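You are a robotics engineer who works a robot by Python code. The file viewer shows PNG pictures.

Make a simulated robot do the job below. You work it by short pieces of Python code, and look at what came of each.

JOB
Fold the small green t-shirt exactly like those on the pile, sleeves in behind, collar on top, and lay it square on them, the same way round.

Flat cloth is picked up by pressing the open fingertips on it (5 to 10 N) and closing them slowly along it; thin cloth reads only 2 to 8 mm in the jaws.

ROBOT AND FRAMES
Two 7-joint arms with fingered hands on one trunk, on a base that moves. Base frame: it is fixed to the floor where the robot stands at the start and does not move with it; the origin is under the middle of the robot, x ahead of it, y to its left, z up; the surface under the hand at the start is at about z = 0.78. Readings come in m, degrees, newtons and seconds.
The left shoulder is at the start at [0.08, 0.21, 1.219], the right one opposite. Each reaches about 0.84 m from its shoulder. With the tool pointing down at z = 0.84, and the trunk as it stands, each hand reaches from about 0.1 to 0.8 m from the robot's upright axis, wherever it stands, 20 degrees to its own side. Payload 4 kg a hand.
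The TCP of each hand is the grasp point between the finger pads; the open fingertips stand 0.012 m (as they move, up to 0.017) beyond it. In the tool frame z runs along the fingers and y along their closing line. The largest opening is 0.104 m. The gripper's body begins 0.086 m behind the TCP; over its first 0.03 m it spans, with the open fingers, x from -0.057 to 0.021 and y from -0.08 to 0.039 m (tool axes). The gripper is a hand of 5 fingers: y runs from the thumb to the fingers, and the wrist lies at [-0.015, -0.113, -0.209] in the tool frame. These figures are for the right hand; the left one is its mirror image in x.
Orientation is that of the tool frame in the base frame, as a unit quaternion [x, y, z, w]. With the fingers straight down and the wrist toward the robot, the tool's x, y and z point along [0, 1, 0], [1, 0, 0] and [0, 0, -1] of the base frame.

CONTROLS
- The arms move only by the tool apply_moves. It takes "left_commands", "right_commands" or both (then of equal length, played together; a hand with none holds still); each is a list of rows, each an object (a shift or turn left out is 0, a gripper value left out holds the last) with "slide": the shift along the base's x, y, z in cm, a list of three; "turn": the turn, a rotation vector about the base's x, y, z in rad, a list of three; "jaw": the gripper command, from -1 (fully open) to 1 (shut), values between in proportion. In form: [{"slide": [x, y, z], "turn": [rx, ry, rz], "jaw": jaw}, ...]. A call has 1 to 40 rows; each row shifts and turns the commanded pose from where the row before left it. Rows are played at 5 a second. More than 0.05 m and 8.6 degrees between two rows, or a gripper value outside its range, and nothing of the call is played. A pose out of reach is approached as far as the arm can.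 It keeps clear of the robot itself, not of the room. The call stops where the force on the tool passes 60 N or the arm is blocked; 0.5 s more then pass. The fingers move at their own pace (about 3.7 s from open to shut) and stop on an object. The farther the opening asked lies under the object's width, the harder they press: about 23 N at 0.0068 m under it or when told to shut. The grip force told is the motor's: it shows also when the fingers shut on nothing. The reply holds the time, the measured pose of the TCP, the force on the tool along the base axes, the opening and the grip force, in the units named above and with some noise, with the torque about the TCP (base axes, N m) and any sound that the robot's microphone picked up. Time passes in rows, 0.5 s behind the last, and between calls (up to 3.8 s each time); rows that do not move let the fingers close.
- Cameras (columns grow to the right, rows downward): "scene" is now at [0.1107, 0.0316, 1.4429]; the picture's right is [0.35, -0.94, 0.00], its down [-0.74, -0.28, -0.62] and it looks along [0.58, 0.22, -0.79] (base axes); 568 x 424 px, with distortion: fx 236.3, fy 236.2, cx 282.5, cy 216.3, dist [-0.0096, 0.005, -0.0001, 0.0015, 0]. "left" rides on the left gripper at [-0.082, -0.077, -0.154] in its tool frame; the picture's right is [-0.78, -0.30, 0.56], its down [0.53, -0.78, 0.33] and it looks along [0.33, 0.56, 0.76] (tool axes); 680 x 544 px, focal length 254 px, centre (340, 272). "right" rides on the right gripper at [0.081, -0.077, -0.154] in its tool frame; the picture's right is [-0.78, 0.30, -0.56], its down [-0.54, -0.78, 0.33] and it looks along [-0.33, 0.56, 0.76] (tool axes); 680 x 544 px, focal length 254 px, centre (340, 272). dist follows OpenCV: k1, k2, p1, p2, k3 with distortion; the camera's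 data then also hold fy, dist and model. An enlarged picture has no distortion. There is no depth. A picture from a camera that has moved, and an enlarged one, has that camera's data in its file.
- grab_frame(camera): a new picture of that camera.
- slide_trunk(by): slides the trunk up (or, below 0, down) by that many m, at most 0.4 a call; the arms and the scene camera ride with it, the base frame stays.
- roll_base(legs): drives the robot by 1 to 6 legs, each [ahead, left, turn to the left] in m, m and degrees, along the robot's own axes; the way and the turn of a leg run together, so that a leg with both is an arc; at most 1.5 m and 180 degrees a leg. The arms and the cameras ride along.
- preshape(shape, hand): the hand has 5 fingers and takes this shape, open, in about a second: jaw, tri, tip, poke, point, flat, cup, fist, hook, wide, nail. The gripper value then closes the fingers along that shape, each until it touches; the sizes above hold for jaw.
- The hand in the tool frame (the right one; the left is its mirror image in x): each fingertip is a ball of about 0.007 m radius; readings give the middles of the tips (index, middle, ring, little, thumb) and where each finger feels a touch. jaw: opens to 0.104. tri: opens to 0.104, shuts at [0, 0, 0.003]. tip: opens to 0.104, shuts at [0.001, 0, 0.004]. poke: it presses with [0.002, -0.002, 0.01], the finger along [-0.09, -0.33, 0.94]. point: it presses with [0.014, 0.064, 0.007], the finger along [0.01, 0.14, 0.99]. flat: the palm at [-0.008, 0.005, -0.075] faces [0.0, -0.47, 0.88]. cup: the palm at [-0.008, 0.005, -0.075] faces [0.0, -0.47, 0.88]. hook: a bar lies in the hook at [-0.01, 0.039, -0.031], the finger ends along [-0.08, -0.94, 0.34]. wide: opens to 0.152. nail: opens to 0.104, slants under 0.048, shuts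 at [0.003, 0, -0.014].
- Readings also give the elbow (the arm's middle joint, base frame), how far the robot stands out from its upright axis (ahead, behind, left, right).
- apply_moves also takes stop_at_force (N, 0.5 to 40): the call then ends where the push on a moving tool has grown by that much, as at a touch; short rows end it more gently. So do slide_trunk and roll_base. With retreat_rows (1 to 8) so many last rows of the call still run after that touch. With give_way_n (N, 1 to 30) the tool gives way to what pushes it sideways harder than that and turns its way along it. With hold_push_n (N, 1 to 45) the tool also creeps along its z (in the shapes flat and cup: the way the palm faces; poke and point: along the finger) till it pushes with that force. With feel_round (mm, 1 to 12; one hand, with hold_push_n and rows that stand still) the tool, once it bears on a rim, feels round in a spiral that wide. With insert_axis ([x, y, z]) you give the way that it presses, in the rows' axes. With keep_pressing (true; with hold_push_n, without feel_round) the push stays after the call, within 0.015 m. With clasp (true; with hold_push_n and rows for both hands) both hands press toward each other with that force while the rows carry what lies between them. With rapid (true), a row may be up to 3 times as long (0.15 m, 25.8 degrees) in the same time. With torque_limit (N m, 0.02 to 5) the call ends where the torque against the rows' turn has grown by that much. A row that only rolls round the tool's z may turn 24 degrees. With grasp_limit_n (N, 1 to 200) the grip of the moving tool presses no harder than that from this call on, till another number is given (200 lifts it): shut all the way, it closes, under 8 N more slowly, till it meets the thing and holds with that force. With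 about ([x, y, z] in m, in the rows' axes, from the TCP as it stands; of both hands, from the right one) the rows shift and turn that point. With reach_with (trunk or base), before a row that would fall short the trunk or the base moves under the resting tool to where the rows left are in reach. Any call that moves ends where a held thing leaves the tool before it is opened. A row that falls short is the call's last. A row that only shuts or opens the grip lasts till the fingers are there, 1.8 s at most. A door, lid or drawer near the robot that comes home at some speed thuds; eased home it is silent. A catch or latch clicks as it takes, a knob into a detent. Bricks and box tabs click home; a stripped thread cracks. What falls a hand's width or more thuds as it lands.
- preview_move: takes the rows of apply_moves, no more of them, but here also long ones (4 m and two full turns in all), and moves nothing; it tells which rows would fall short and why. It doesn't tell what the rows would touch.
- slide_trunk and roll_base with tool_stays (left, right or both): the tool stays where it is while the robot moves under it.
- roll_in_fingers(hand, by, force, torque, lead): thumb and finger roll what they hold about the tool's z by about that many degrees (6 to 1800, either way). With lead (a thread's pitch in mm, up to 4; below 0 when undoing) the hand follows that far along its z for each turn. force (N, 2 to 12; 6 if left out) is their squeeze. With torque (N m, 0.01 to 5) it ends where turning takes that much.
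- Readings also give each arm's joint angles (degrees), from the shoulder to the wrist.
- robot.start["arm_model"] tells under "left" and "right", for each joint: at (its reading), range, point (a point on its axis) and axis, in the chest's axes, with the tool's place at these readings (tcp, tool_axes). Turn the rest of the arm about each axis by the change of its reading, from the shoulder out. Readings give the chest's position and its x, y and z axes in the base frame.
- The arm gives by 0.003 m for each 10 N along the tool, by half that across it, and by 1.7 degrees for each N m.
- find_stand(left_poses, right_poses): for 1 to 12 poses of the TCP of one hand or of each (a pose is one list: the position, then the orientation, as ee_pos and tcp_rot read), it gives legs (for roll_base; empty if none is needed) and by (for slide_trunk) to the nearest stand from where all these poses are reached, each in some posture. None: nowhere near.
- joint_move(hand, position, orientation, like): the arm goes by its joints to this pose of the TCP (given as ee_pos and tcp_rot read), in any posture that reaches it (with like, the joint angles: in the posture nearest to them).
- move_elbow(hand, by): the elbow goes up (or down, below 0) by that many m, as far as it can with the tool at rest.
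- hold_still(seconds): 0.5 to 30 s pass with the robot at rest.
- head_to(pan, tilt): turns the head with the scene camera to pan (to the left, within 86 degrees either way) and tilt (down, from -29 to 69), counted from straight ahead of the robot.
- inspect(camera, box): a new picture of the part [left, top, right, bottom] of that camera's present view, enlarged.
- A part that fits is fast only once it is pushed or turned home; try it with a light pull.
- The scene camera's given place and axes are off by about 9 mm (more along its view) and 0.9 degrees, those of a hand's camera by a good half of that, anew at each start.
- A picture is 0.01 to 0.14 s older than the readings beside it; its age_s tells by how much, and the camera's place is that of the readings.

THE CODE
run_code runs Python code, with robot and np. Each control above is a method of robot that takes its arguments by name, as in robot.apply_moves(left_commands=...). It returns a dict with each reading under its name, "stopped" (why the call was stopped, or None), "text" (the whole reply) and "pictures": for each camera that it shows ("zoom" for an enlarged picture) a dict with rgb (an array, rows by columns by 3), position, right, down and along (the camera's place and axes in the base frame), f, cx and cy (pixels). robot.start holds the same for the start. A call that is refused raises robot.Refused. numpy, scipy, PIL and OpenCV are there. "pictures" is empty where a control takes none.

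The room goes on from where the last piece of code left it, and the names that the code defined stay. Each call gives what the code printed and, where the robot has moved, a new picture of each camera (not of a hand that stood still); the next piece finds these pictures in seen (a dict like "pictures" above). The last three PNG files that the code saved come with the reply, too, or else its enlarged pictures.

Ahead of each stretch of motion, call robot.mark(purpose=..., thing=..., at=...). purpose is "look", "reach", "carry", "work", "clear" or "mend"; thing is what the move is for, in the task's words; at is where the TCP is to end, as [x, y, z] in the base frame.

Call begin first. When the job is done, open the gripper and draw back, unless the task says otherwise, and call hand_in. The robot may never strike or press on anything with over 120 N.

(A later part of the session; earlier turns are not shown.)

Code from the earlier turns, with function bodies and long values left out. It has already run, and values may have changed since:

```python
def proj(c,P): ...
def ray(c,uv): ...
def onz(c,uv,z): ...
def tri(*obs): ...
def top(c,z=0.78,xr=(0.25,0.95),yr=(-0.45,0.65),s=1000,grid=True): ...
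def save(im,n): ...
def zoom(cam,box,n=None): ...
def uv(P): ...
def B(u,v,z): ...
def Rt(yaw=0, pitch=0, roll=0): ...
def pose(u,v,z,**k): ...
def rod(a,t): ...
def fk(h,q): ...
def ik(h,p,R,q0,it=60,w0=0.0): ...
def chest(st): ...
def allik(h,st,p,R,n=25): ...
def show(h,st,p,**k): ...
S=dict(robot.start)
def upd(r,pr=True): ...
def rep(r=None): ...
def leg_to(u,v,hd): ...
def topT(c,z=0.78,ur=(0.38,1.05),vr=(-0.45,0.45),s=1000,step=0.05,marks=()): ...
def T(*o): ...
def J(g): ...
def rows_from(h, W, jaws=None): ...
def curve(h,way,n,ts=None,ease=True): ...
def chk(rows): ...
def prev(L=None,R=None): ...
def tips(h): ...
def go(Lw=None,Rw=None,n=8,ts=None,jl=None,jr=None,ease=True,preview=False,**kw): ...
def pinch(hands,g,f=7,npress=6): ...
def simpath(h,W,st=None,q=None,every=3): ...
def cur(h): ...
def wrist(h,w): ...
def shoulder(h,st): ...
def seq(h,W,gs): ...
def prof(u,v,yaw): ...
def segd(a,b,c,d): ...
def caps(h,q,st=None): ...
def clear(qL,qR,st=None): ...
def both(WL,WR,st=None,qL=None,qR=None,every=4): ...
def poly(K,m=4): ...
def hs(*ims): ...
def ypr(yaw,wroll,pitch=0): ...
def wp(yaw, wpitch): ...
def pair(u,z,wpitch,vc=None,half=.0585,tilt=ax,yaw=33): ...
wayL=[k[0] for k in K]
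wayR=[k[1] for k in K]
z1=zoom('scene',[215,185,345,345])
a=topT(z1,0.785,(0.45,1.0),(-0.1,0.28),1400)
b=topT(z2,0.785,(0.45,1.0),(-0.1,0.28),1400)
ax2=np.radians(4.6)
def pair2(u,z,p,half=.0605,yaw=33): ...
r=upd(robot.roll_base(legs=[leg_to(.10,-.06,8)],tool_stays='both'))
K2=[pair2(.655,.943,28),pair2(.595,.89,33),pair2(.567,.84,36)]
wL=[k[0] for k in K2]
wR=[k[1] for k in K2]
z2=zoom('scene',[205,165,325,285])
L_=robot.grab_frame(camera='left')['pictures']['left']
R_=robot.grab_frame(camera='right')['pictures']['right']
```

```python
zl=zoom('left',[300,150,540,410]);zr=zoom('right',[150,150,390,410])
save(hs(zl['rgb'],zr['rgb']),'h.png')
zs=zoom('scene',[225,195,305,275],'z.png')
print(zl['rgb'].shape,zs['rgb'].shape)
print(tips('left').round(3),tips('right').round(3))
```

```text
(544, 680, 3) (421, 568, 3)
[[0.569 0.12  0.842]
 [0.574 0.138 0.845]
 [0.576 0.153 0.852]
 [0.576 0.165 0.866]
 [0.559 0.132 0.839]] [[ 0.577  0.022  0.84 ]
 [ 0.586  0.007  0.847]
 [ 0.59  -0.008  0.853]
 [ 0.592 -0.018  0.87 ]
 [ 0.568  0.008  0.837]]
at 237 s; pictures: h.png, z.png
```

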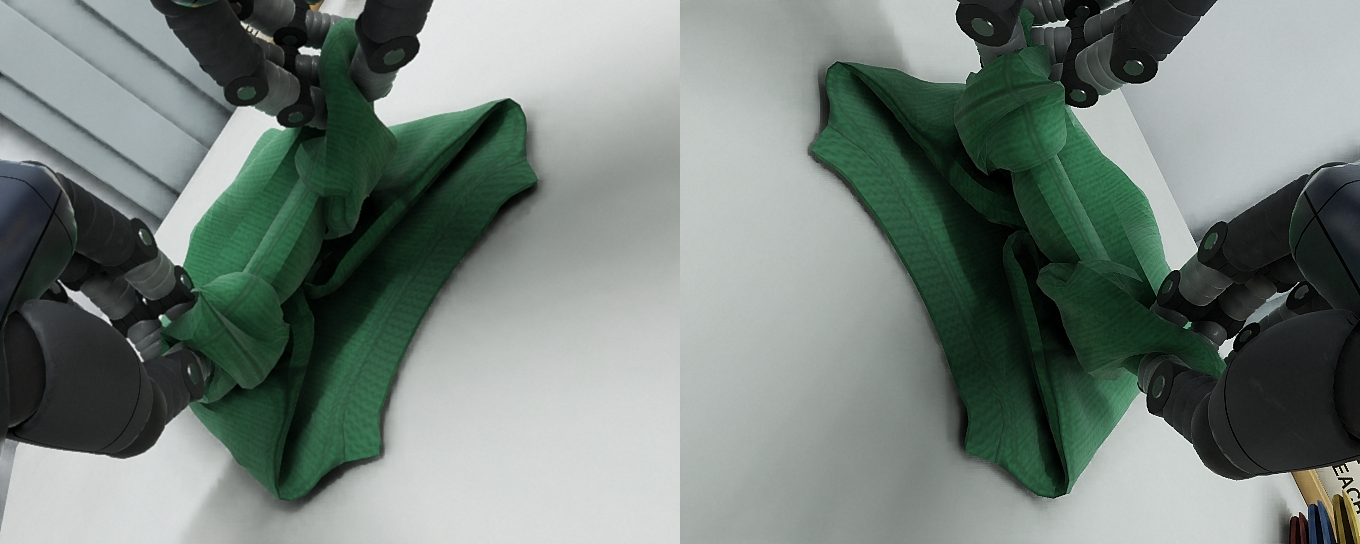

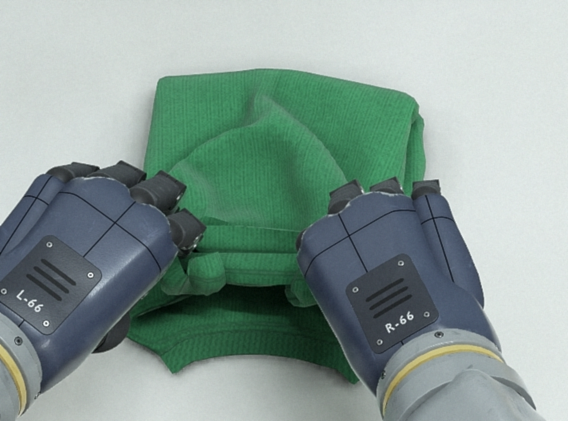

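```python
a,b=pair2(.560,.816,35,half=.0625)
robot.mark(purpose='work',thing='fold the hem of the green t-shirt up to the collar',at=B(*a[:3]).tolist())
go([a],[b],n=4)
robot.mark(purpose='clear',thing='hem of the green t-shirt',at=B(*pair2(.56,.875,28,half=.066)[0][:3]).tolist())
rows=[{'jaw':J(.02)},{'jaw':J(.036)},{'jaw':J(.036)}]
upd(robot.apply_moves(left_commands=rows,right_commands=rows))
K3=[pair2(.548,.84,33,half=.066),pair2(.56,.885,28,half=.066)]
go([k[0] for k in K3],[k[1] for k in K3],n=6,jl=J(.04),jr=J(.04))
zs=zoom('scene',[225,195,305,275],'z.png')
```

```text
left uvz [0.5553 0.1323 0.8157] ypr -33.2 30.4 18.1 F [-0.9  0.4  1.7] gap 0.0062 grip 11.7 elbow [0.073 0.103 0.935] q [32.1, -14.7, -22.5, 99.8, 56.1, -38.8, -86.3]
right uvz [0.5656 0.0086 0.8161] ypr 43.3 27.1 -23.6 F [-1.   0.9 -0.2] gap 0.009 grip 11.9 elbow [ 0.149 -0.267  0.926] q [12.5, -9.1, -45.2, 95.5, -44.3, -27.3, 19.0]
t 237.9 base [ 0.0976 -0.0607] hd 8.1 chest z 1.2201 out [0.51, 0.27, 0.3, 0.29]
left uvz [0.5553 0.1327 0.8161] ypr -33.3 30.4 18.2 F [-0.9  1.5  1.5] gap 0.0355 grip 0.1 elbow [0.073 0.103 0.935] q [32.1, -14.7, -22.5, 99.8, 56.0, -38.9, -86.2]
right uvz [0.5655 0.0085 0.8164] ypr 43.3 27.1 -23.6 F [-1.  -0.3 -0.4] gap 0.0335 grip 0.1 elbow [ 0.148 -0.267  0.926] q [12.5, -9.1, -45.2, 95.5, -44.3, -27.3, 18.9]
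t 239.9 base [ 0.0976 -0.0607] hd 8.1 chest z 1.22 out [0.52, 0.27, 0.3, 0.29]
left uvz [0.5547 0.1372 0.8848] ypr -31.4 24.3 14.5 F [-0.6  0.9  1.3] gap 0.0398 grip 0.1 elbow [0.1   0.127 0.925] q [32.2, -7.8, -26.5, 112.9, 34.0, -54.0, -56.1]
right uvz [0.5651 0.0054 0.885 ] ypr 41.0 21.6 -18.0 F [ 0.4 -0.6 -0.1] gap 0.0374 grip 0.0 elbow [ 0.196 -0.271  0.92 ] q [8.4, -0.2, -44.7, 108.4, -22.8, -50.9, 5.5]
t 241.4 base [ 0.0976 -0.0607] hd 8.1 chest z 1.22 out [0.53, 0.27, 0.3, 0.29]
at 242 s; pictures: scene, right, left, z.png
```

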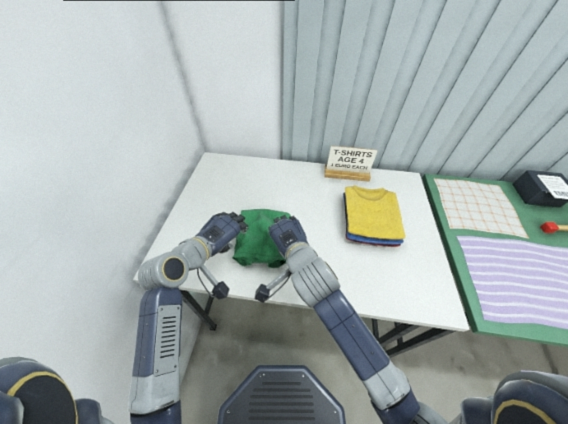

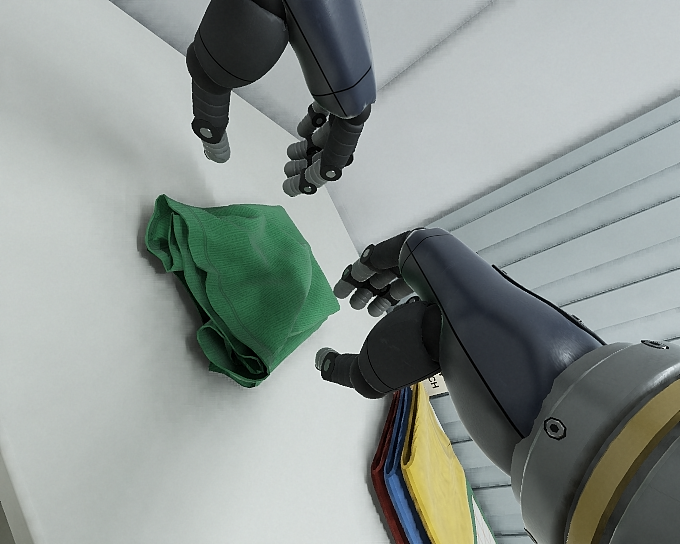

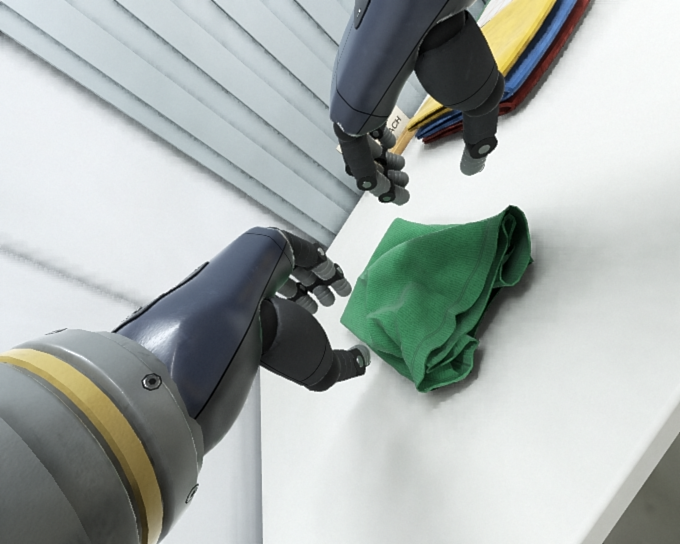

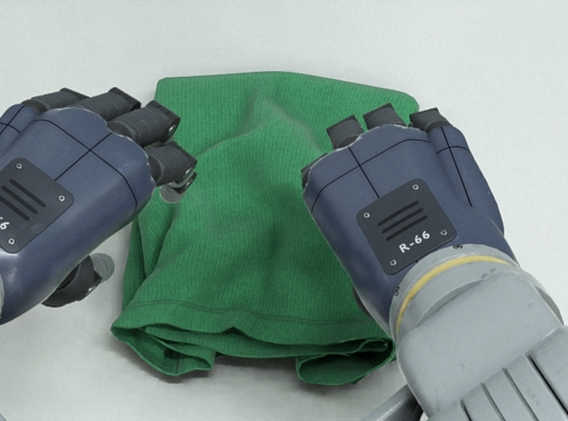

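```python
zl=zoom('left',[320,170,560,410]);zr=zoom('right',[120,170,360,410])
save(hs(zl['rgb'],zr['rgb']),'h.png')
save(hs(*[topT(c,0.79,(0.45,0.80),(-0.08,0.23),1600) for c in (zs,zl,zr)]),'t.png')
```

```text
at 242 s; pictures: h.png, t.png
```

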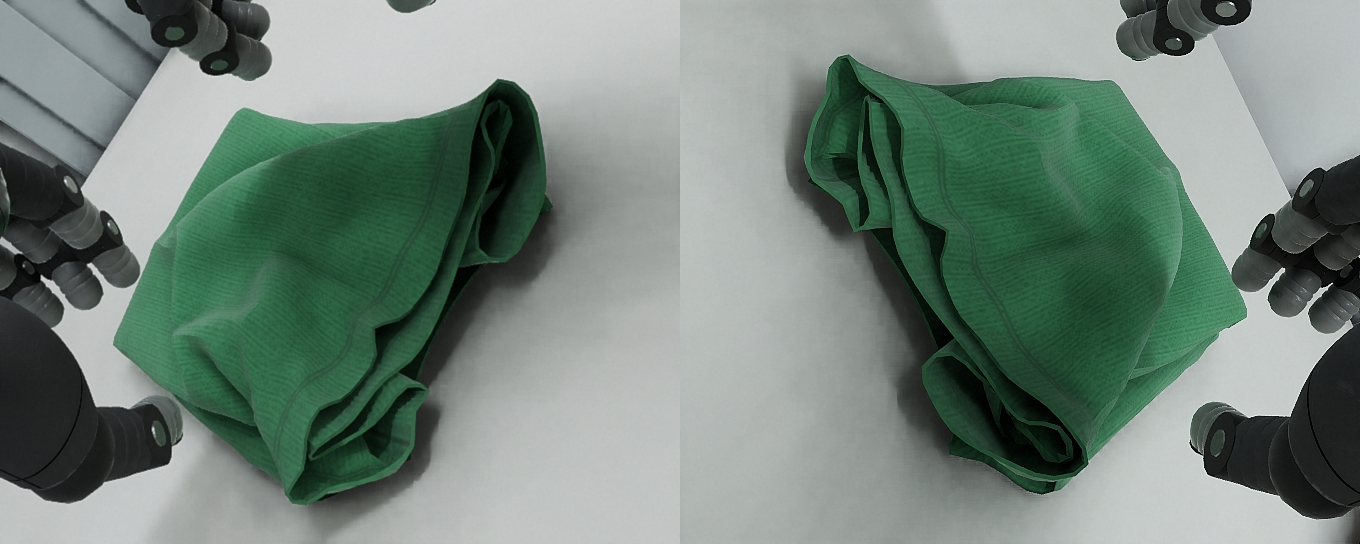

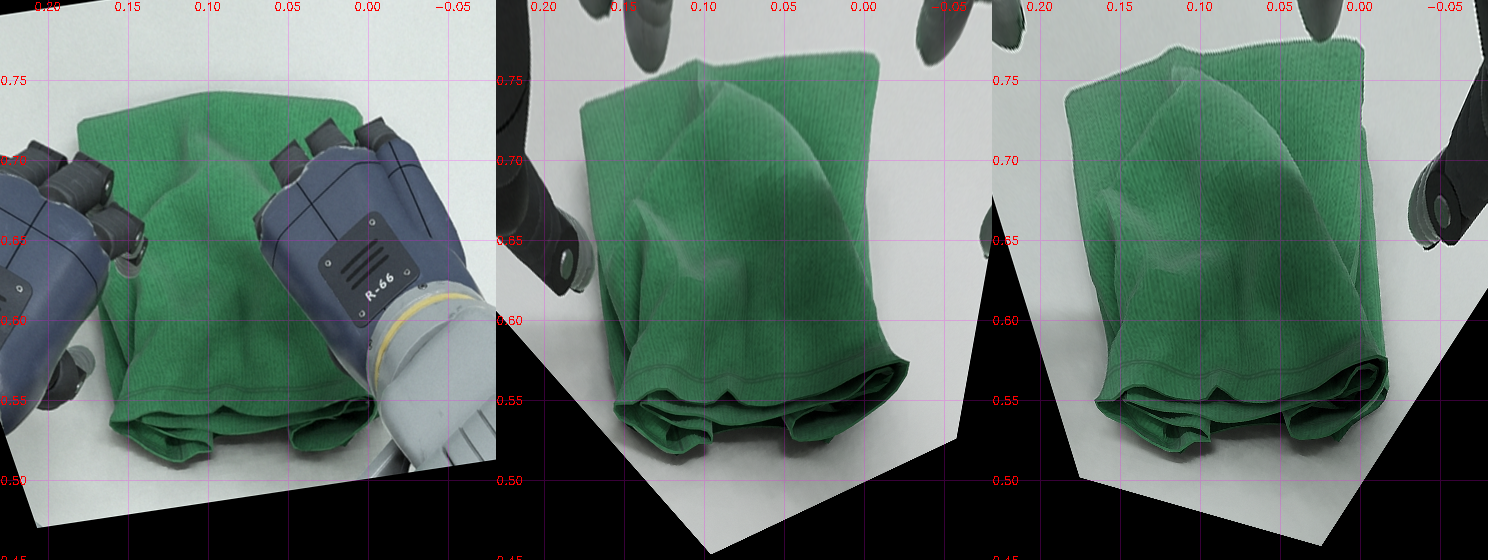

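```python
print('notch',T((zl,(376,327)),(zr,(946-680,229)),(zs,(236,327))))
print('hemL',T((zl,(288,493)),(zr,(846-680,56)),(zs,(112,326))))
print('hemR',T((zl,(499,80)),(zr,(1086-680,462))))
print('foldL',T((zl,(114,345)),(zr,(1112-680,82)),(zs,(160,79))))
print('foldR',T((zl,(244,108)),(zr,(1246-680,318)),(zs,(415,98))))
print('bump',T((zl,(178,330)),(zr,(1050-680,108))))
print('bump2',T((zl,(270,265)),(zr,(1048-680,182))))
print('ridge',T((zl,(165,243)),(zr,(1172-680,168)),(zs,(262,96))))
print('flapL',T((zl,(427,390)),(zr,(862-680,230)),(zs,(210,369))))
print('flapR',T((zl,(470,264)),(zr,(950-680,342)),(zs,(297,362))))
print('tipR',T((zl,(552,206)),(zr,(950-680,452))))
```

```text
notch (array([0.5398, 0.0851, 0.8078]), array([0.0014, 0.0028, 0.0018]))
hemL (array([0.5293, 0.1513, 0.81  ]), array([0.0018, 0.0029, 0.0045]))
hemR (array([ 0.549 , -0.0103,  0.8148]), array([0.0013, 0.0013]))
foldL (array([0.7177, 0.1759, 0.798 ]), array([0.002 , 0.002 , 0.0022]))
foldR (array([0.7142, 0.0034, 0.8135]), array([0.0022, 0.0033, 0.0017]))
bump (array([0.6112, 0.1312, 0.825 ]), array([0.0032, 0.0032]))
bump2 (array([0.5681, 0.0871, 0.8369]), array([0.0006, 0.0006]))
ridge (array([0.6973, 0.1015, 0.8187]), array([0.0032, 0.0033, 0.0009]))
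flapL (array([0.5192, 0.0946, 0.7956]), array([0.0011, 0.0046, 0.004 ]))
flapR (array([0.5307, 0.049 , 0.797 ]), array([0.0027, 0.0041, 0.0037]))
tipR (array([0.5406, 0.0126, 0.7675]), array([0.0004, 0.0004]))
at 242 s; pictures: none, as the robot has not moved
```

```python
hL=[.708,.146,.85,-31,-6,0]; hR=[.712,.029,.85,35,-6,0]
mL=[.64,.143,.885,-31,9,6]; mR=[.645,.018,.885,38,8,-8]
print(go([mL,hL],[mR,hR],n=9,preview=True))
WL=np.vstack([curve('left',[mL,hL],9),[[.708,.146,.80,-31,-6,0]]]);WR=np.vstack([curve('right',[mR,hR],9),[[.712,.029,.80,35,-6,0]]])
qL,qR=both(WL,WR,every=3)
def P3(u,z,p,vc,tl=2.0,half=.0595): return pair(u,z,p,vc=vc,half=half,tilt=np.radians(tl))
print('lift')
K=[P3(.705,.85,0,.0875),P3(.69,.95,10,.0875),P3(.70,1.09,25,.0875)]
A=poly([WL[-1]]+[k[0] for k in K]) if False else None
def dens(K,n=4):
    K=np.array(K,float);return np.vstack([np.linspace(K[i],K[i+1],n+1)[1:] for i in range(len(K)-1)])
qL,qR=both(dens([WL[-1]]+[k[0] for k in K]),dens([WR[-1]]+[k[1] for k in K]),None,qL,qR)
```

```text
L (np.float64(2.37), np.float64(5.1))
R (np.float64(2.27), np.float64(5.0))
every row is in reach
None
2 L [  0.6    0.14   0.88 -31.1   15.73   9.42] [ 29.  13. -31. 101.  30. -63. -38.] [0.18 0.19 0.92] 0.000 
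   R [  0.61   0.01   0.88  39.32  14.07 -12.16] [  7.  18. -43.  99.  -5. -63.   7.] [ 0.29 -0.27  0.93] 0.000 (np.float64(0.022), 'cam', 'cam', 'wall', np.float64(0.192))
5 L [  0.67   0.14   0.88 -31.     2.34   3.07] [ 19.  37. -32.  77.  34. -71. -27.] [0.29 0.24 0.97] 0.000 
   R [ 0.68  0.02  0.88 36.68  1.86 -4.23] [  2.  38. -38.  77.  14. -69.   7.] [ 0.39 -0.25  0.98] 0.000 (np.float64(0.007), 'cam', 'cam', 'wall', np.float64(0.153))
8 L [  0.71   0.15   0.85 -31.    -6.     0.  ] [ 12.  48. -31.  55.  37. -70. -27.] [0.35 0.24 1.01] 0.000 
   R [ 0.71  0.03  0.85 35.   -6.    0.  ] [ -3.  49. -35.  56.  23. -67.   5.] [ 0.42 -0.23  1.01] 0.000 (np.float64(-0.009), 'cam', 'cam', 'wall', np.float64(0.156))
9 L [  0.71   0.15   0.8  -31.    -6.     0.  ] [ 11.  46. -32.  49.  37. -63. -31.] [0.34 0.23 1.  ] 0.000 
   R [ 0.71  0.03  0.8  35.   -6.    0.  ] [ -4.  46. -35.  50.  23. -59.   3.] [ 0.41 -0.23  1.  ] 0.000 (np.float64(-0.009), 'cam', 'cam', 'wall', np.float64(0.163))
lift
3 L [  0.7    0.15   0.85 -31.    -0.     0.  ] [ 15.  43. -30.  62.  38. -67. -30.] [0.32 0.24 0.99] 0.000 
   R [ 0.71  0.03  0.85 35.   -0.    0.  ] [  0.  43. -35.  64.  20. -63.   5.] [ 0.4  -0.24  0.99] 0.000 (np.float64(0.011), 'cam', 'cam', 'wall', np.float64(0.153))
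7 L [  0.69   0.15   0.95 -31.39   8.56   5.19] [ 19.  41. -30.  82.  36. -74. -25.] [0.31 0.25 0.98] 0.000 
   R [ 0.69  0.03  0.95 35.41  8.18 -5.78] [  2.  43. -37.  82.  13. -73.  10.] [ 0.41 -0.25  0.99] 0.000 (np.float64(0.011), 'cam', 'cam', 'wall', np.float64(0.144))
11 L [  0.7    0.15   1.09 -33.54  21.24  13.5 ] [ 20.  50. -26.  93.  38. -77. -21.] [0.34 0.27 1.01] 0.000 
   R [  0.7    0.03   1.09  37.69  20.25 -14.97] [  1.  54. -36.  92.   9. -81.  10.] [ 0.44 -0.24  1.03] 0.000 (np.float64(0.011), 'cam', 'cam', 'wall', np.float64(0.13))
at 242 s; pictures: scene
```

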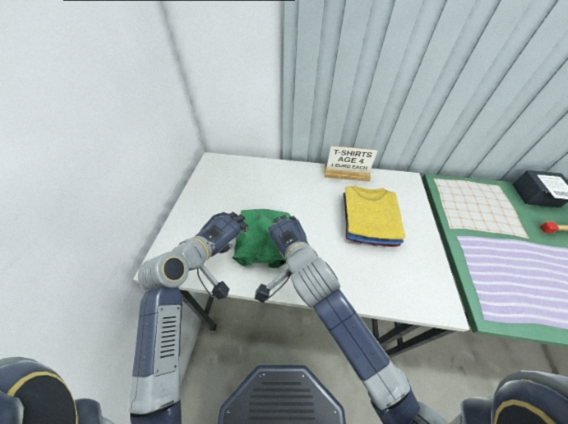

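```python
K=[P3(.64,.885,11,.081,3.0,.062),P3(.71,.85,-7,.0875)]
wL=[k[0] for k in K];wR=[k[1] for k in K]
print(go(wL,wR,n=9,preview=True))
g0=P3(.71,.80,-7,.0875)
qL,qR=both(np.vstack([curve('left',wL,9),[g0[0]]]),np.vstack([curve('right',wR,9),[g0[1]]]),every=5)
K=[g0,P3(.705,.85,0,.0875),P3(.70,.95,12,.0875),P3(.72,1.085,27,.0875)]
qL,qR=both(dens([k[0] for k in K]),dens([k[1] for k in K]),None,qL,qR,every=12)
for st in [(0.13,-0.27,2,1.22),(0.13,-0.30,6,1.22)]:
    print('----',st)
    K=[P3(.75,1.085,27,-.272,1.4),P3(.895,1.05,25,-.267,1.4),P3(.80,1.0,27,-.27,1.4),P3(.70,.92,32,-.272,1.4),P3(.665,.85,35,-.274,1.4)]
    both(dens([K[0][0]]+[k[0] for k in K]),dens([K[0][1]]+[k[1] for k in K]),st,qL,qR)
```

```text
L (np.float64(2.32), np.float64(5.4))
R (np.float64(2.25), np.float64(5.3))
every row is in reach
None
4 L [  0.65   0.14   0.88 -30.48   7.2    4.17] [ 23.  29. -32.  87.  33. -70. -28.] [0.26 0.23 0.95] 0.000 
   R [ 0.65  0.02  0.88 36.21  6.79 -4.86] [  5.  32. -39.  86.   9. -68.   9.] [ 0.36 -0.26  0.96] 0.000 (np.float64(0.016), 'cam', 'cam', 'wall', np.float64(0.162))
9 L [  0.71   0.15   0.8  -31.19  -6.    -3.62] [ 11.  48. -30.  46.  41. -64. -33.] [0.34 0.24 1.01] 0.000 
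   R [ 0.71  0.03  0.8  35.2  -5.73  4.03] [ -2.  46. -34.  49.  27. -59.   1.] [ 0.41 -0.23  1.  ] 0.000 (np.float64(0.011), 'cam', 'cam', 'wall', np.float64(0.161))
11 L [  0.72   0.15   1.08 -33.99  22.9   14.7 ] [ 19.  50. -27.  89.  37. -72. -23.] [0.34 0.26 1.01] 0.000 
   R [  0.72   0.03   1.08  38.16  21.83 -16.29] [  2.  54. -37.  89.   8. -76.   9.] [ 0.44 -0.24  1.03] 0.000 (np.float64(0.011), 'cam', 'cam', 'wall', np.float64(0.132))
---- (0.13, -0.27, 2, 1.22)
3 L [  0.75  -0.21   1.08 -34.62  22.75  14.95] [  8.  50. -32.  93.  20. -73.  -4.] [ 0.41 -0.01  1.01] 0.000 
   R [  0.75  -0.33   1.08  37.54  22.   -16.06] [ 15.  49. -34.  96.  23. -74.  -7.] [ 0.42 -0.54  1.01] 0.000 (np.float64(0.011), 'cam', 'cam', 'wall', np.float64(0.407))
7 L [  0.89  -0.21   1.05 -34.17  21.1   13.73] [  1.  66. -29.  49.  30. -50. -17.] [ 0.47 -0.03  1.08] 0.000 
   R [  0.9   -0.33   1.05  37.07  20.41 -14.76] [  7.  65. -31.  52.  32. -52. -19.] [ 0.48 -0.51  1.08] 0.000 (np.float64(0.011), 'cam', 'cam', 'wall', np.float64(0.432))
11 L [  0.8   -0.21   1.   -34.62  22.75  14.95] [  8.  45. -33.  79.  19. -55. -10.] [ 0.4  -0.01  1.  ] 0.000 
   R [  0.8   -0.33   1.    37.54  22.   -16.06] [ 14.  44. -35.  82.  22. -57. -12.] [ 0.41 -0.53  0.99] 0.000 (np.float64(0.011), 'cam', 'cam', 'wall', np.float64(0.411))
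15 L [  0.7   -0.21   0.92 -35.96  26.83  18.13] [ 15.  16. -38.  98.   6. -44. -13.] [ 0.26 -0.03  0.93] 0.000 
   R [  0.7   -0.33   0.92  38.92  25.93 -19.44] [ 23.  14. -41. 100.  10. -46. -19.] [ 0.27 -0.51  0.93] 0.000 (np.float64(0.011), 'cam', 'cam', 'wall', np.float64(0.424))
19 L [  0.66  -0.21   0.85 -36.91  29.24  20.15] [ 19.   1. -39.  95.   5. -27. -22.] [ 0.19 -0.05  0.92] 0.000 
   R [  0.67  -0.33   0.85  39.89  28.25 -21.58] [ 29.  -2. -41.  97.  14. -29. -36.] [ 0.19 -0.48  0.92] 0.000 (np.float64(0.011), 'cam', 'cam', 'wall', np.float64(0.446))
---- (0.13, -0.3, 6, 1.22)
3 L [  0.75  -0.21   1.08 -34.62  22.75  14.95] [  8.  51. -32.  91.  24. -71.  -8.] [ 0.4  -0.02  1.02] 0.000 
   R [  0.75  -0.33   1.08  37.54  22.   -16.06] [ 16.  48. -34.  98.  19. -76.  -4.] [ 0.44 -0.55  1.01] 0.000 (np.float64(0.011), 'cam', 'cam', 'wall', np.float64(0.418))
7 L [  0.89  -0.21   1.05 -34.17  21.1   13.73] [ -1.  68. -29.  44.  35. -48. -23.] [ 0.46 -0.05  1.09] 0.000 
   R [  0.9   -0.33   1.05  37.07  20.41 -14.76] [  9.  63. -31.  56.  28. -54. -15.] [ 0.49 -0.52  1.07] 0.000 (np.float64(0.011), 'cam', 'cam', 'wall', np.float64(0.449))
11 L [  0.8   -0.21   1.   -34.62  22.75  14.95] [  7.  46. -33.  76.  24. -54. -14.] [ 0.38 -0.03  1.  ] 0.000 
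   R [  0.8   -0.33   1.    37.54  22.   -16.06] [ 15.  43. -35.  84.  18. -58.  -9.] [ 0.42 -0.54  0.99] 0.000 (np.float64(0.011), 'cam', 'cam', 'wall', np.float64(0.426))
15 L [  0.7   -0.21   0.92 -35.96  26.83  18.13] [ 15.  18. -38.  96.  13. -44. -19.] [ 0.25 -0.05  0.93] 0.000 
   R [  0.7   -0.33   0.92  38.92  25.93 -19.44] [ 23.  13. -41. 102.   4. -46. -14.] [ 0.28 -0.53  0.92] 0.000 (np.float64(0.011), 'cam', 'cam', 'wall', np.float64(0.442))
19 L [  0.66  -0.21   0.85 -36.91  29.24  20.15] [ 20.   3. -39.  93.  15. -28. -32.] [ 0.18 -0.07  0.92] 0.000 
   R [  0.67  -0.33   0.85  39.89  28.25 -21.58] [ 27.  -3. -40.  98.   4. -28. -27.] [ 0.2  -0.5   0.92] 0.000 (np.float64(0.011), 'cam', 'cam', 'wall', np.float64(0.468))
at 242 s; pictures: scene
```

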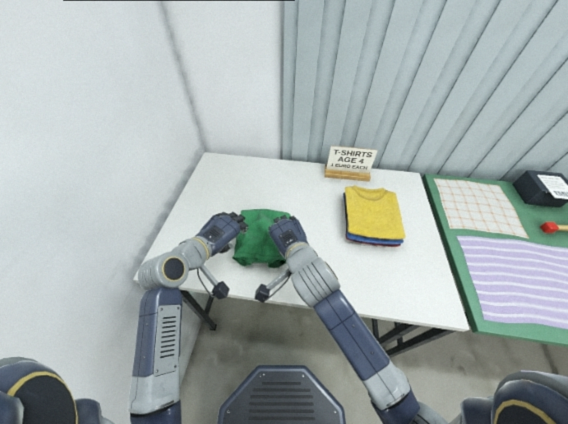

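```python
robot.mark(purpose='reach',thing='fold edge of the green t-shirt',at=B(*g0[0][:3]).tolist())
go(wL,wR,n=9)
L_=robot.grab_frame(camera='left')['pictures']['left'];R_=robot.grab_frame(camera='right')['pictures']['right']
zs=zoom('scene',[225,195,305,275],'z.png')
mk=[t for h in ('left','right') for t in tips(h)]
save(hs(*[topT(c,0.795,(0.48,0.80),(-0.08,0.23),1600,marks=mk) for c in (zs,L_,R_)]),'t.png')
print(np.round(mk,3))
```

```text
left uvz [0.708  0.1476 0.8498] ypr -31.3 -5.9 -3.9 F [-0.6  0.3  2.7] gap 0.0398 grip 0.0 elbow [0.348 0.246 1.012] q [12.8, 49.3, -31.2, 53.5, 41.0, -71.5, -27.8]
right uvz [0.7126 0.0275 0.8505] ypr 35.3 -5.5 4.1 F [-0.8  1.7  0.7] gap 0.0374 grip 0.0 elbow [ 0.422 -0.236  1.007] q [-0.4, 47.9, -34.0, 57.1, 27.4, -66.9, 3.1]
t 244.0 base [ 0.0976 -0.0607] hd 8.1 chest z 1.2202 out [0.7, 0.27, 0.33, 0.29]
[[0.728 0.128 0.843]
 [0.736 0.143 0.844]
 [0.745 0.158 0.845]
 [0.757 0.169 0.856]
 [0.683 0.163 0.849]
 [0.731 0.048 0.845]
 [0.74  0.035 0.843]
 [0.752 0.021 0.845]
 [0.763 0.009 0.856]
 [0.69  0.012 0.851]]
at 244 s; pictures: scene, right, left, z.png, t.png
```

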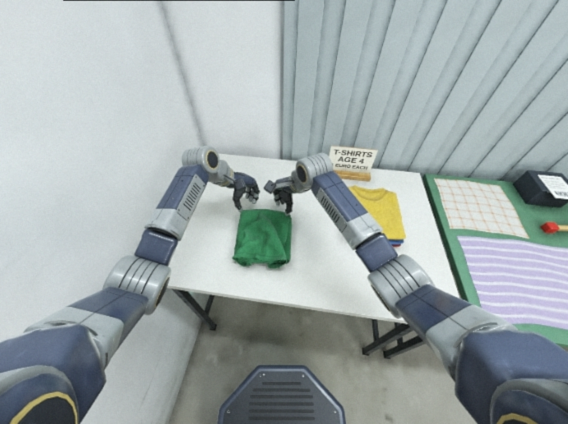

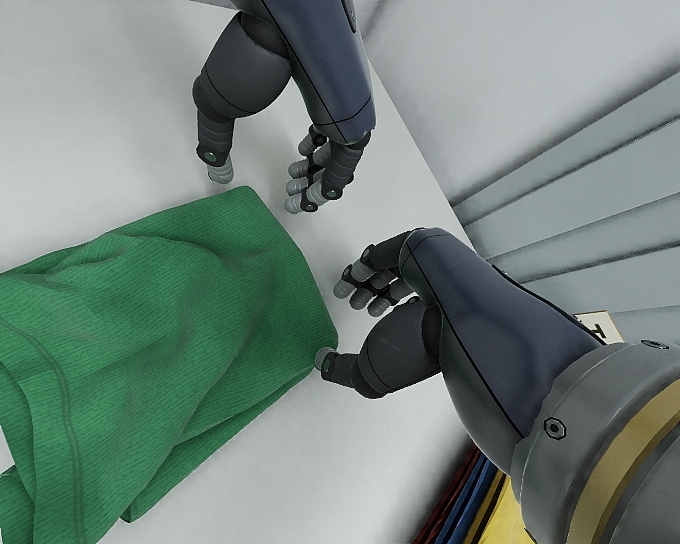

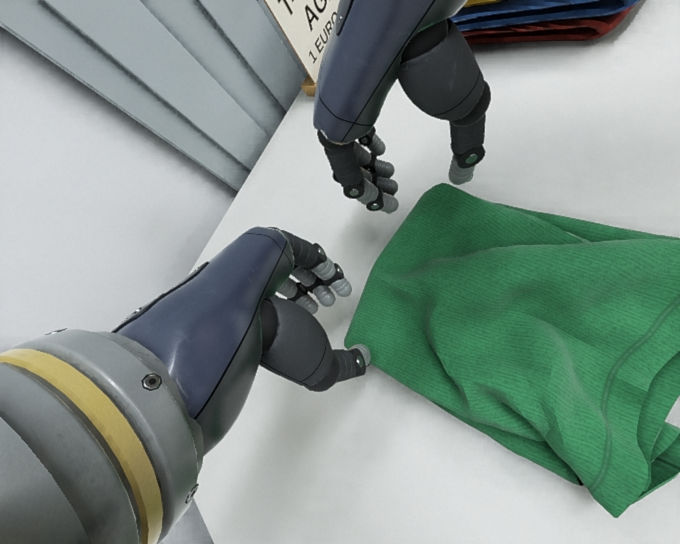

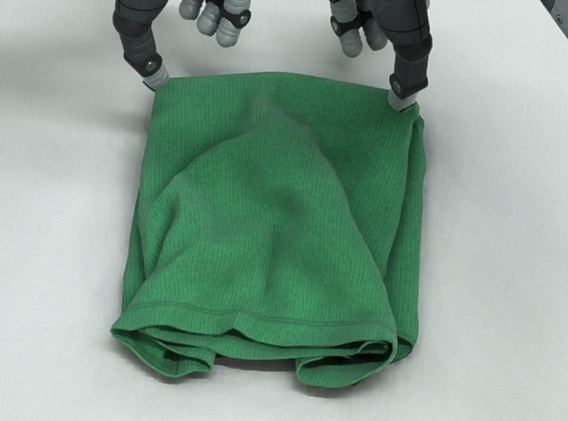

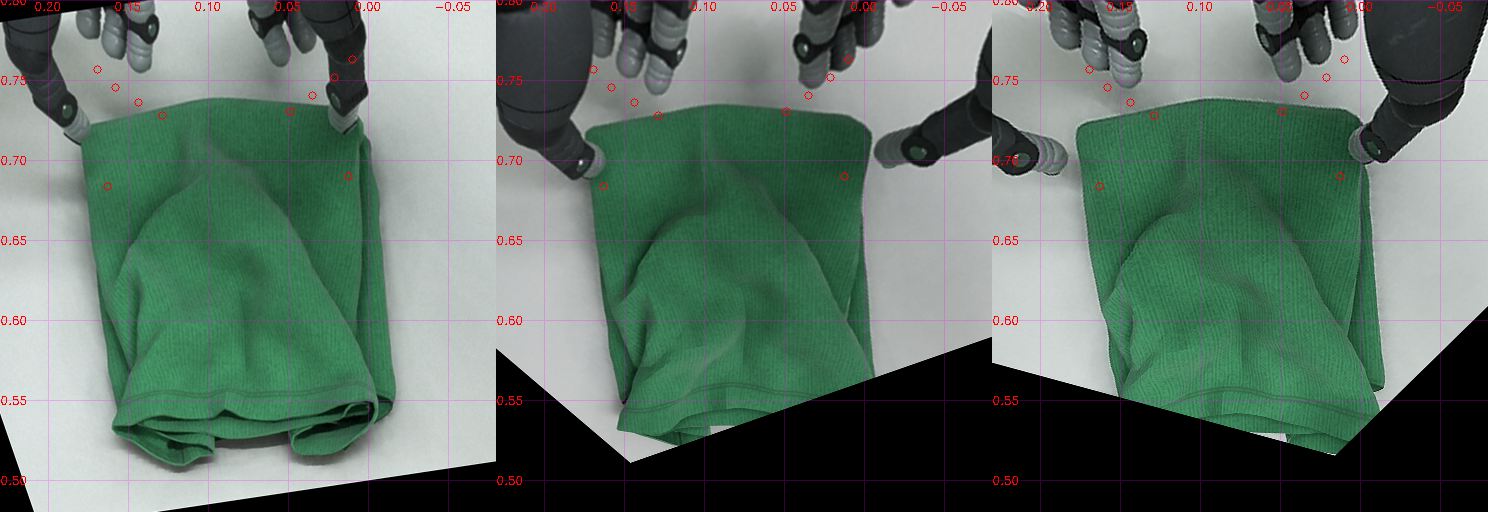

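```python
g0=P3(.7135,.804,-7,.0882,3.3,.0583)
print(np.round(g0,4))
go([g0[0]],[g0[1]],n=5,jl=J(.04),jr=J(.04))
r=pinch(('left','right'),0.04,f=7,npress=4)
print(r['stopped'])
zs=zoom('scene',[225,195,305,275],'z.png')
```

```text
[[  0.7101   0.1464   0.804  -29.8848  -6.0767  -3.4813]
 [  0.7169   0.03     0.804   36.5048  -5.6366   4.1575]]
left uvz [0.7099 0.1464 0.8047] ypr -30.2 -6.0 -3.4 F [-1.1  0.1  4. ] gap 0.0398 grip 0.1 elbow [0.343 0.238 1.004] q [11.2, 47.2, -31.1, 47.8, 40.1, -64.6, -29.9]
right uvz [0.7162 0.0301 0.8031] ypr 36.3 -5.6 4.3 F [ 0.2  1.  -0.9] gap 0.0374 grip 0.1 elbow [ 0.417 -0.229  1.003] q [-2.2, 46.8, -33.7, 48.9, 28.4, -59.0, -0.6]
t 245.5 base [ 0.0976 -0.0607] hd 8.1 chest z 1.2202 out [0.7, 0.27, 0.33, 0.28]
left uvz [0.7094 0.1454 0.7974] ypr -29.8 -5.8 -3.4 F [ 1.3 -0.8  7.2] gap 0.0078 grip 12.3 elbow [0.342 0.236 1.002] q [10.9, 46.8, -30.9, 46.8, 40.1, -63.1, -30.1]
right uvz [0.7157 0.0313 0.7941] ypr 36.3 -5.3 4.4 F [0.7 1.1 7.5] gap 0.0156 grip 12.0 elbow [ 0.415 -0.229  1.001] q [-2.6, 46.3, -33.5, 47.5, 28.4, -56.9, -1.1]
t 250.9 base [ 0.0976 -0.0607] hd 8.1 chest z 1.2202 out [0.7, 0.27, 0.32, 0.28]
None
at 251 s; pictures: scene, right, left, z.png
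```

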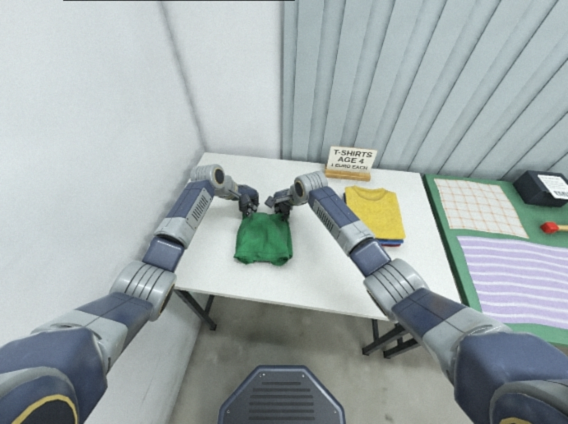

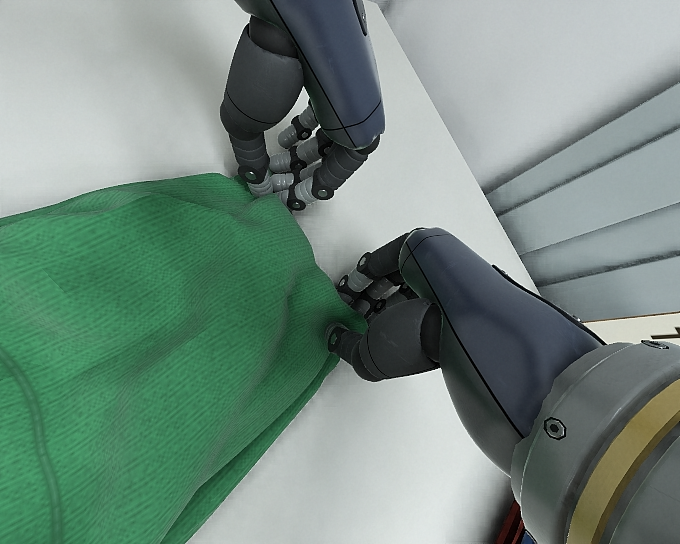

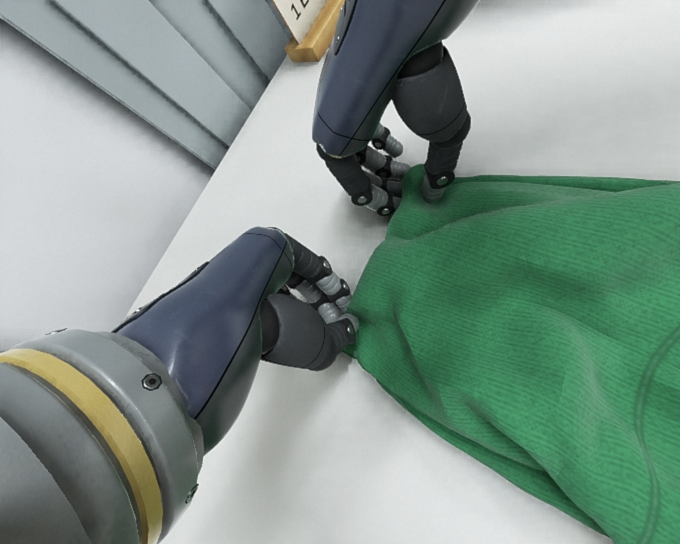

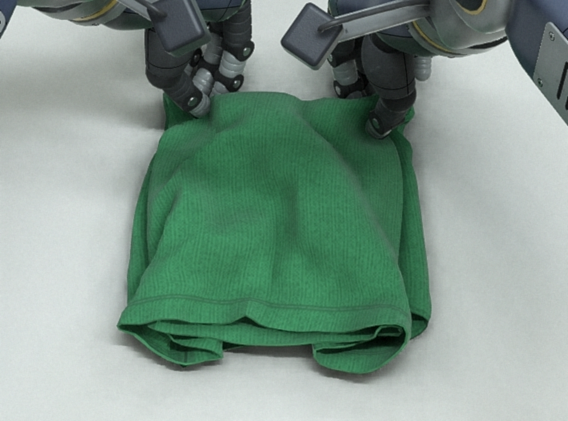

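```python
a=zoom('right',[215,130,335,230]);b=zoom('left',[290,270,410,370])
save(hs(a['rgb'],b['rgb']),'h.png')
c=zoom('scene',[232,195,296,235],'z.png')
print(tips('left').round(4),tips('right').round(4))
print([ (k,S[k]) for k in S if 'touch' in k])
print(r['text'][-1500:])
```

```text
[[0.7156 0.135  0.7929]
 [0.7228 0.1498 0.7932]
 [0.7281 0.1665 0.7947]
 [0.7387 0.1791 0.8057]
 [0.7052 0.1462 0.798 ]] [[0.7232 0.0449 0.7894]
 [0.733  0.0316 0.7894]
 [0.742  0.0159 0.7895]
 [0.7524 0.0042 0.8017]
 [0.708  0.0287 0.7948]]
[('right_touch', [[0.0102, 0.0105, 0.0124], None, None, None, None])]
t: 250.9
left_ee_pos: [0.6606, 0.2966, 0.7974]
left_tcp_rot: [0.803, 0.594, -0.054, -0.023]
left_contact_force: [1.4, -0.5, 7.2]
left_mean force: [-0.07, -0.19, 5.86]
left_ft_torque: [-0.12, 0.2, -0.1]
left_finger_gap: 0.0078
left_finger_force: 12.3
left_shape: jaw
left_fingertips: [[-0.0057, 0.0109, 0.0038], [0.0107, 0.0098, 0.0026], [0.0277, 0.006, 0.0005], [0.0432, 0.0078, -0.0117], [-0.0013, -0.0041, -0.0001]]
left_joint angles: [10.9, 46.8, -30.9, 46.8, 40.1, -63.1, -30.1]
left_elbow: [0.282, 0.305, 1.002]
right_ee_pos: [0.6916, 0.1867, 0.7941]
right_tcp_rot: [0.352, 0.934, -0.03, -0.052]
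right_contact_force: [0.5, 1.2, 7.5]
right_mean force: [0.41, 1.29, 5.64]
right_ft_torque: [0.17, 0.13, 0.0]
right_finger_gap: 0.0156
right_finger_force: 12.0
right_shape: jaw
right_fingertips: [[0.0062, 0.0145, 0.0039], [-0.0103, 0.0145, 0.0026], [-0.0282, 0.0125, 0.0013], [-0.0428, 0.0128, -0.0121], [0.0024, -0.0078, 0.0002]]
right_joint angles: [-2.6, 46.3, -33.5, 47.5, 28.4, -56.9, -1.1]
right_elbow: [0.455, -0.133, 1.001]
left joints allow a turn about the tool's z of: [30.0, -100.0]
right joints allow a turn about the tool's z of: [80.0, -40.0]
trunk travel left (down, up): [-0.595, 0.245]
robot x, y, heading: [0.1085, -0.0379, 20.7]
stands out: [0.7, 0.27, 0.32, 0.28]
chest position: [0.1146, -0.0363, 1.2202]
chest axes: [[0.9336, 0.3582, -0.0021], [-0.3582, 0.9336, -0.0002], [0.0019, 0.0009, 1.0]]
head pan, tilt: [0.1, 52.1]
at 251 s; pictures: h.png, z.png
```

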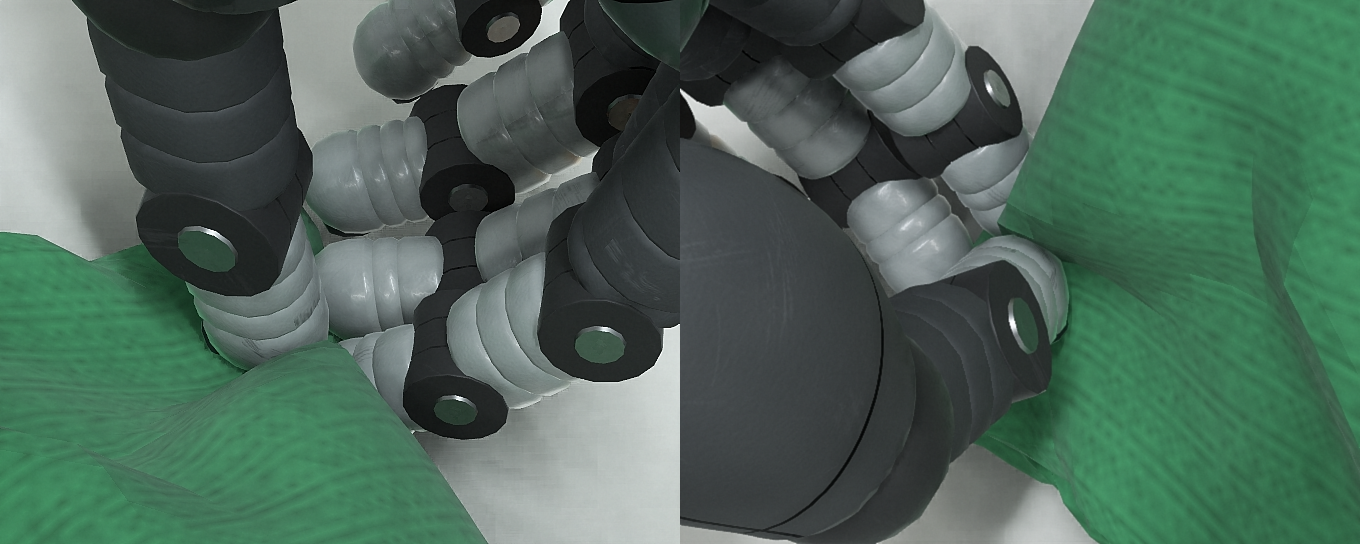

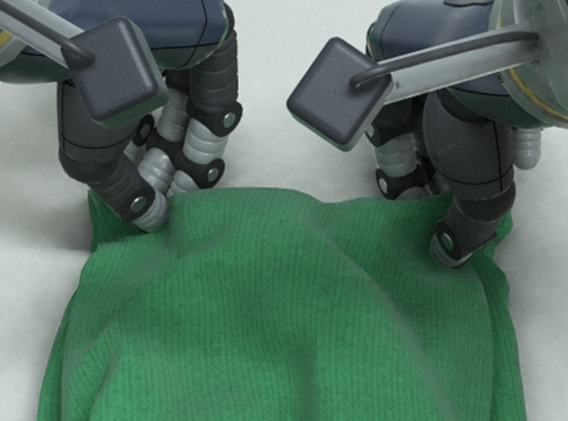

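```python
robot.mark(purpose='mend',thing='left pinch on the fold edge of the green t-shirt',at=B(.708,.146,.80).tolist())
a=[.709,.1465,.818]+wp(-30.5,-11)
print(a)
both(np.array([a]),np.array([cur('right')]))
go([a],None,n=5,jl=[J(.022),J(.034),J(.042),J(.042),J(.042)])
L_=robot.grab_frame(camera='left')['pictures']['left'];R_=robot.grab_frame(camera='right')['pictures']['right']
zs=zoom('scene',[225,195,305,275],'z.png')
mk=[t for h in ('left','right') for t in tips(h)]
save(hs(*[topT(c,0.795,(0.6,0.80),(-0.03,0.23),2000,0.02,marks=mk) for c in (zs,L_,R_)]),'t.png')
print(np.round(mk,3))
```

```text
[0.709, 0.1465, 0.818, np.float64(-30.966705164427857), np.float64(-9.462764080080932), np.float64(-5.6343095181866065)]
0 L [  0.71   0.15   0.82 -30.97  -9.46  -5.63] [ 10.  52. -31.  43.  42. -69. -30.] [0.36 0.24 1.02] 0.000 
   R [ 0.72  0.03  0.79 36.3  -5.32  4.38] [ -3.  47. -33.  46.  29. -57.  -1.] [ 0.42 -0.23  1.  ] 0.000 (np.float64(0.016), 'cam', 'cam', 'wall', np.float64(0.161))
left uvz [0.7086 0.1464 0.8154] ypr -31.0 -9.8 -5.8 F [-1.   2.   3.4] gap 0.0394 grip 0.1 elbow [0.359 0.237 1.02 ] q [9.5, 51.4, -30.5, 43.2, 41.4, -68.9, -29.5]
right uvz [0.7159 0.0314 0.7943] ypr 36.3 -5.4 4.3 F [ 0.8 -0.3  8. ] gap 0.0133 grip 12.0 elbow [ 0.415 -0.229  1.001] q [-2.6, 46.3, -33.5, 47.5, 28.4, -57.1, -1.1]
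t 253.0 base [ 0.0976 -0.0607] hd 8.1 chest z 1.2202 out [0.71, 0.27, 0.32, 0.28]
[[0.729 0.127 0.807]
 [0.737 0.142 0.805]
 [0.745 0.156 0.807]
 [0.758 0.167 0.818]
 [0.684 0.161 0.818]
 [0.723 0.044 0.789]
 [0.733 0.03  0.788]
 [0.739 0.015 0.791]
 [0.751 0.004 0.801]
 [0.708 0.029 0.795]]
at 254 s; pictures: scene, left, z.png, t.png
```

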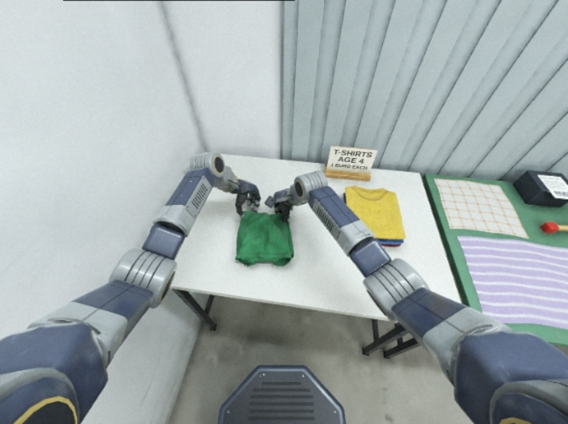

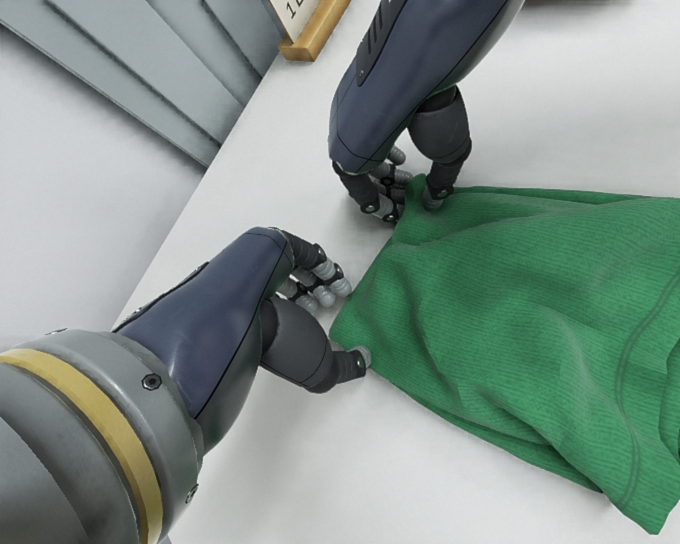

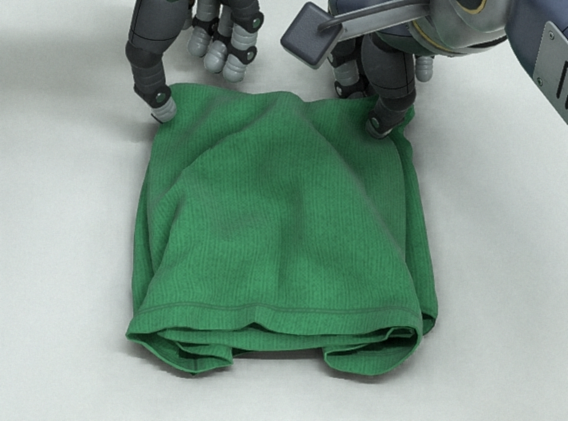

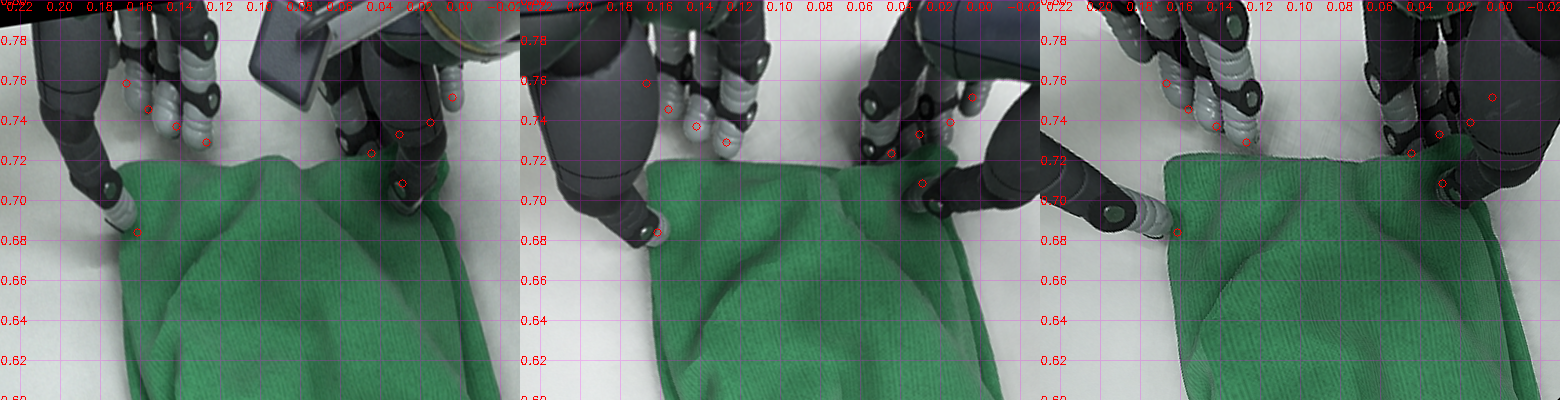

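```python
a=[.7025,.1325,.803,-38,-8.5,-4.5]
both(np.array([[.706,.139,.812,-35,-9,-5],a]),np.array([cur('right')]*2),every=1)
print(go([[.704,.135,.816,-36.5,-9,-5],a],None,n=6,preview=True))
```

```text
0 L [  0.71   0.14   0.81 -35.    -9.    -5.  ] [  9.  51. -31.  42.  43. -68. -34.] [0.36 0.23 1.02] 0.000 
   R [ 0.72  0.03  0.79 36.31 -5.42  4.34] [ -3.  47. -33.  46.  29. -57.  -1.] [ 0.42 -0.23  1.  ] 0.000 (np.float64(0.01), 'cam', 'cam', 'wall', np.float64(0.163))
1 L [  0.7    0.13   0.8  -38.    -8.5   -4.5 ] [  9.  50. -31.  42.  44. -67. -38.] [0.36 0.23 1.02] 0.000 
   R [ 0.72  0.03  0.79 36.31 -5.42  4.34] [ -3.  47. -33.  46.  29. -57.  -1.] [ 0.42 -0.23  1.  ] 0.000 (np.float64(0.006), 'cam', 'cam', 'wall', np.float64(0.165))
L (np.float64(0.59), np.float64(2.3))
every row is in reach
None
at 255 s; pictures: scene
```

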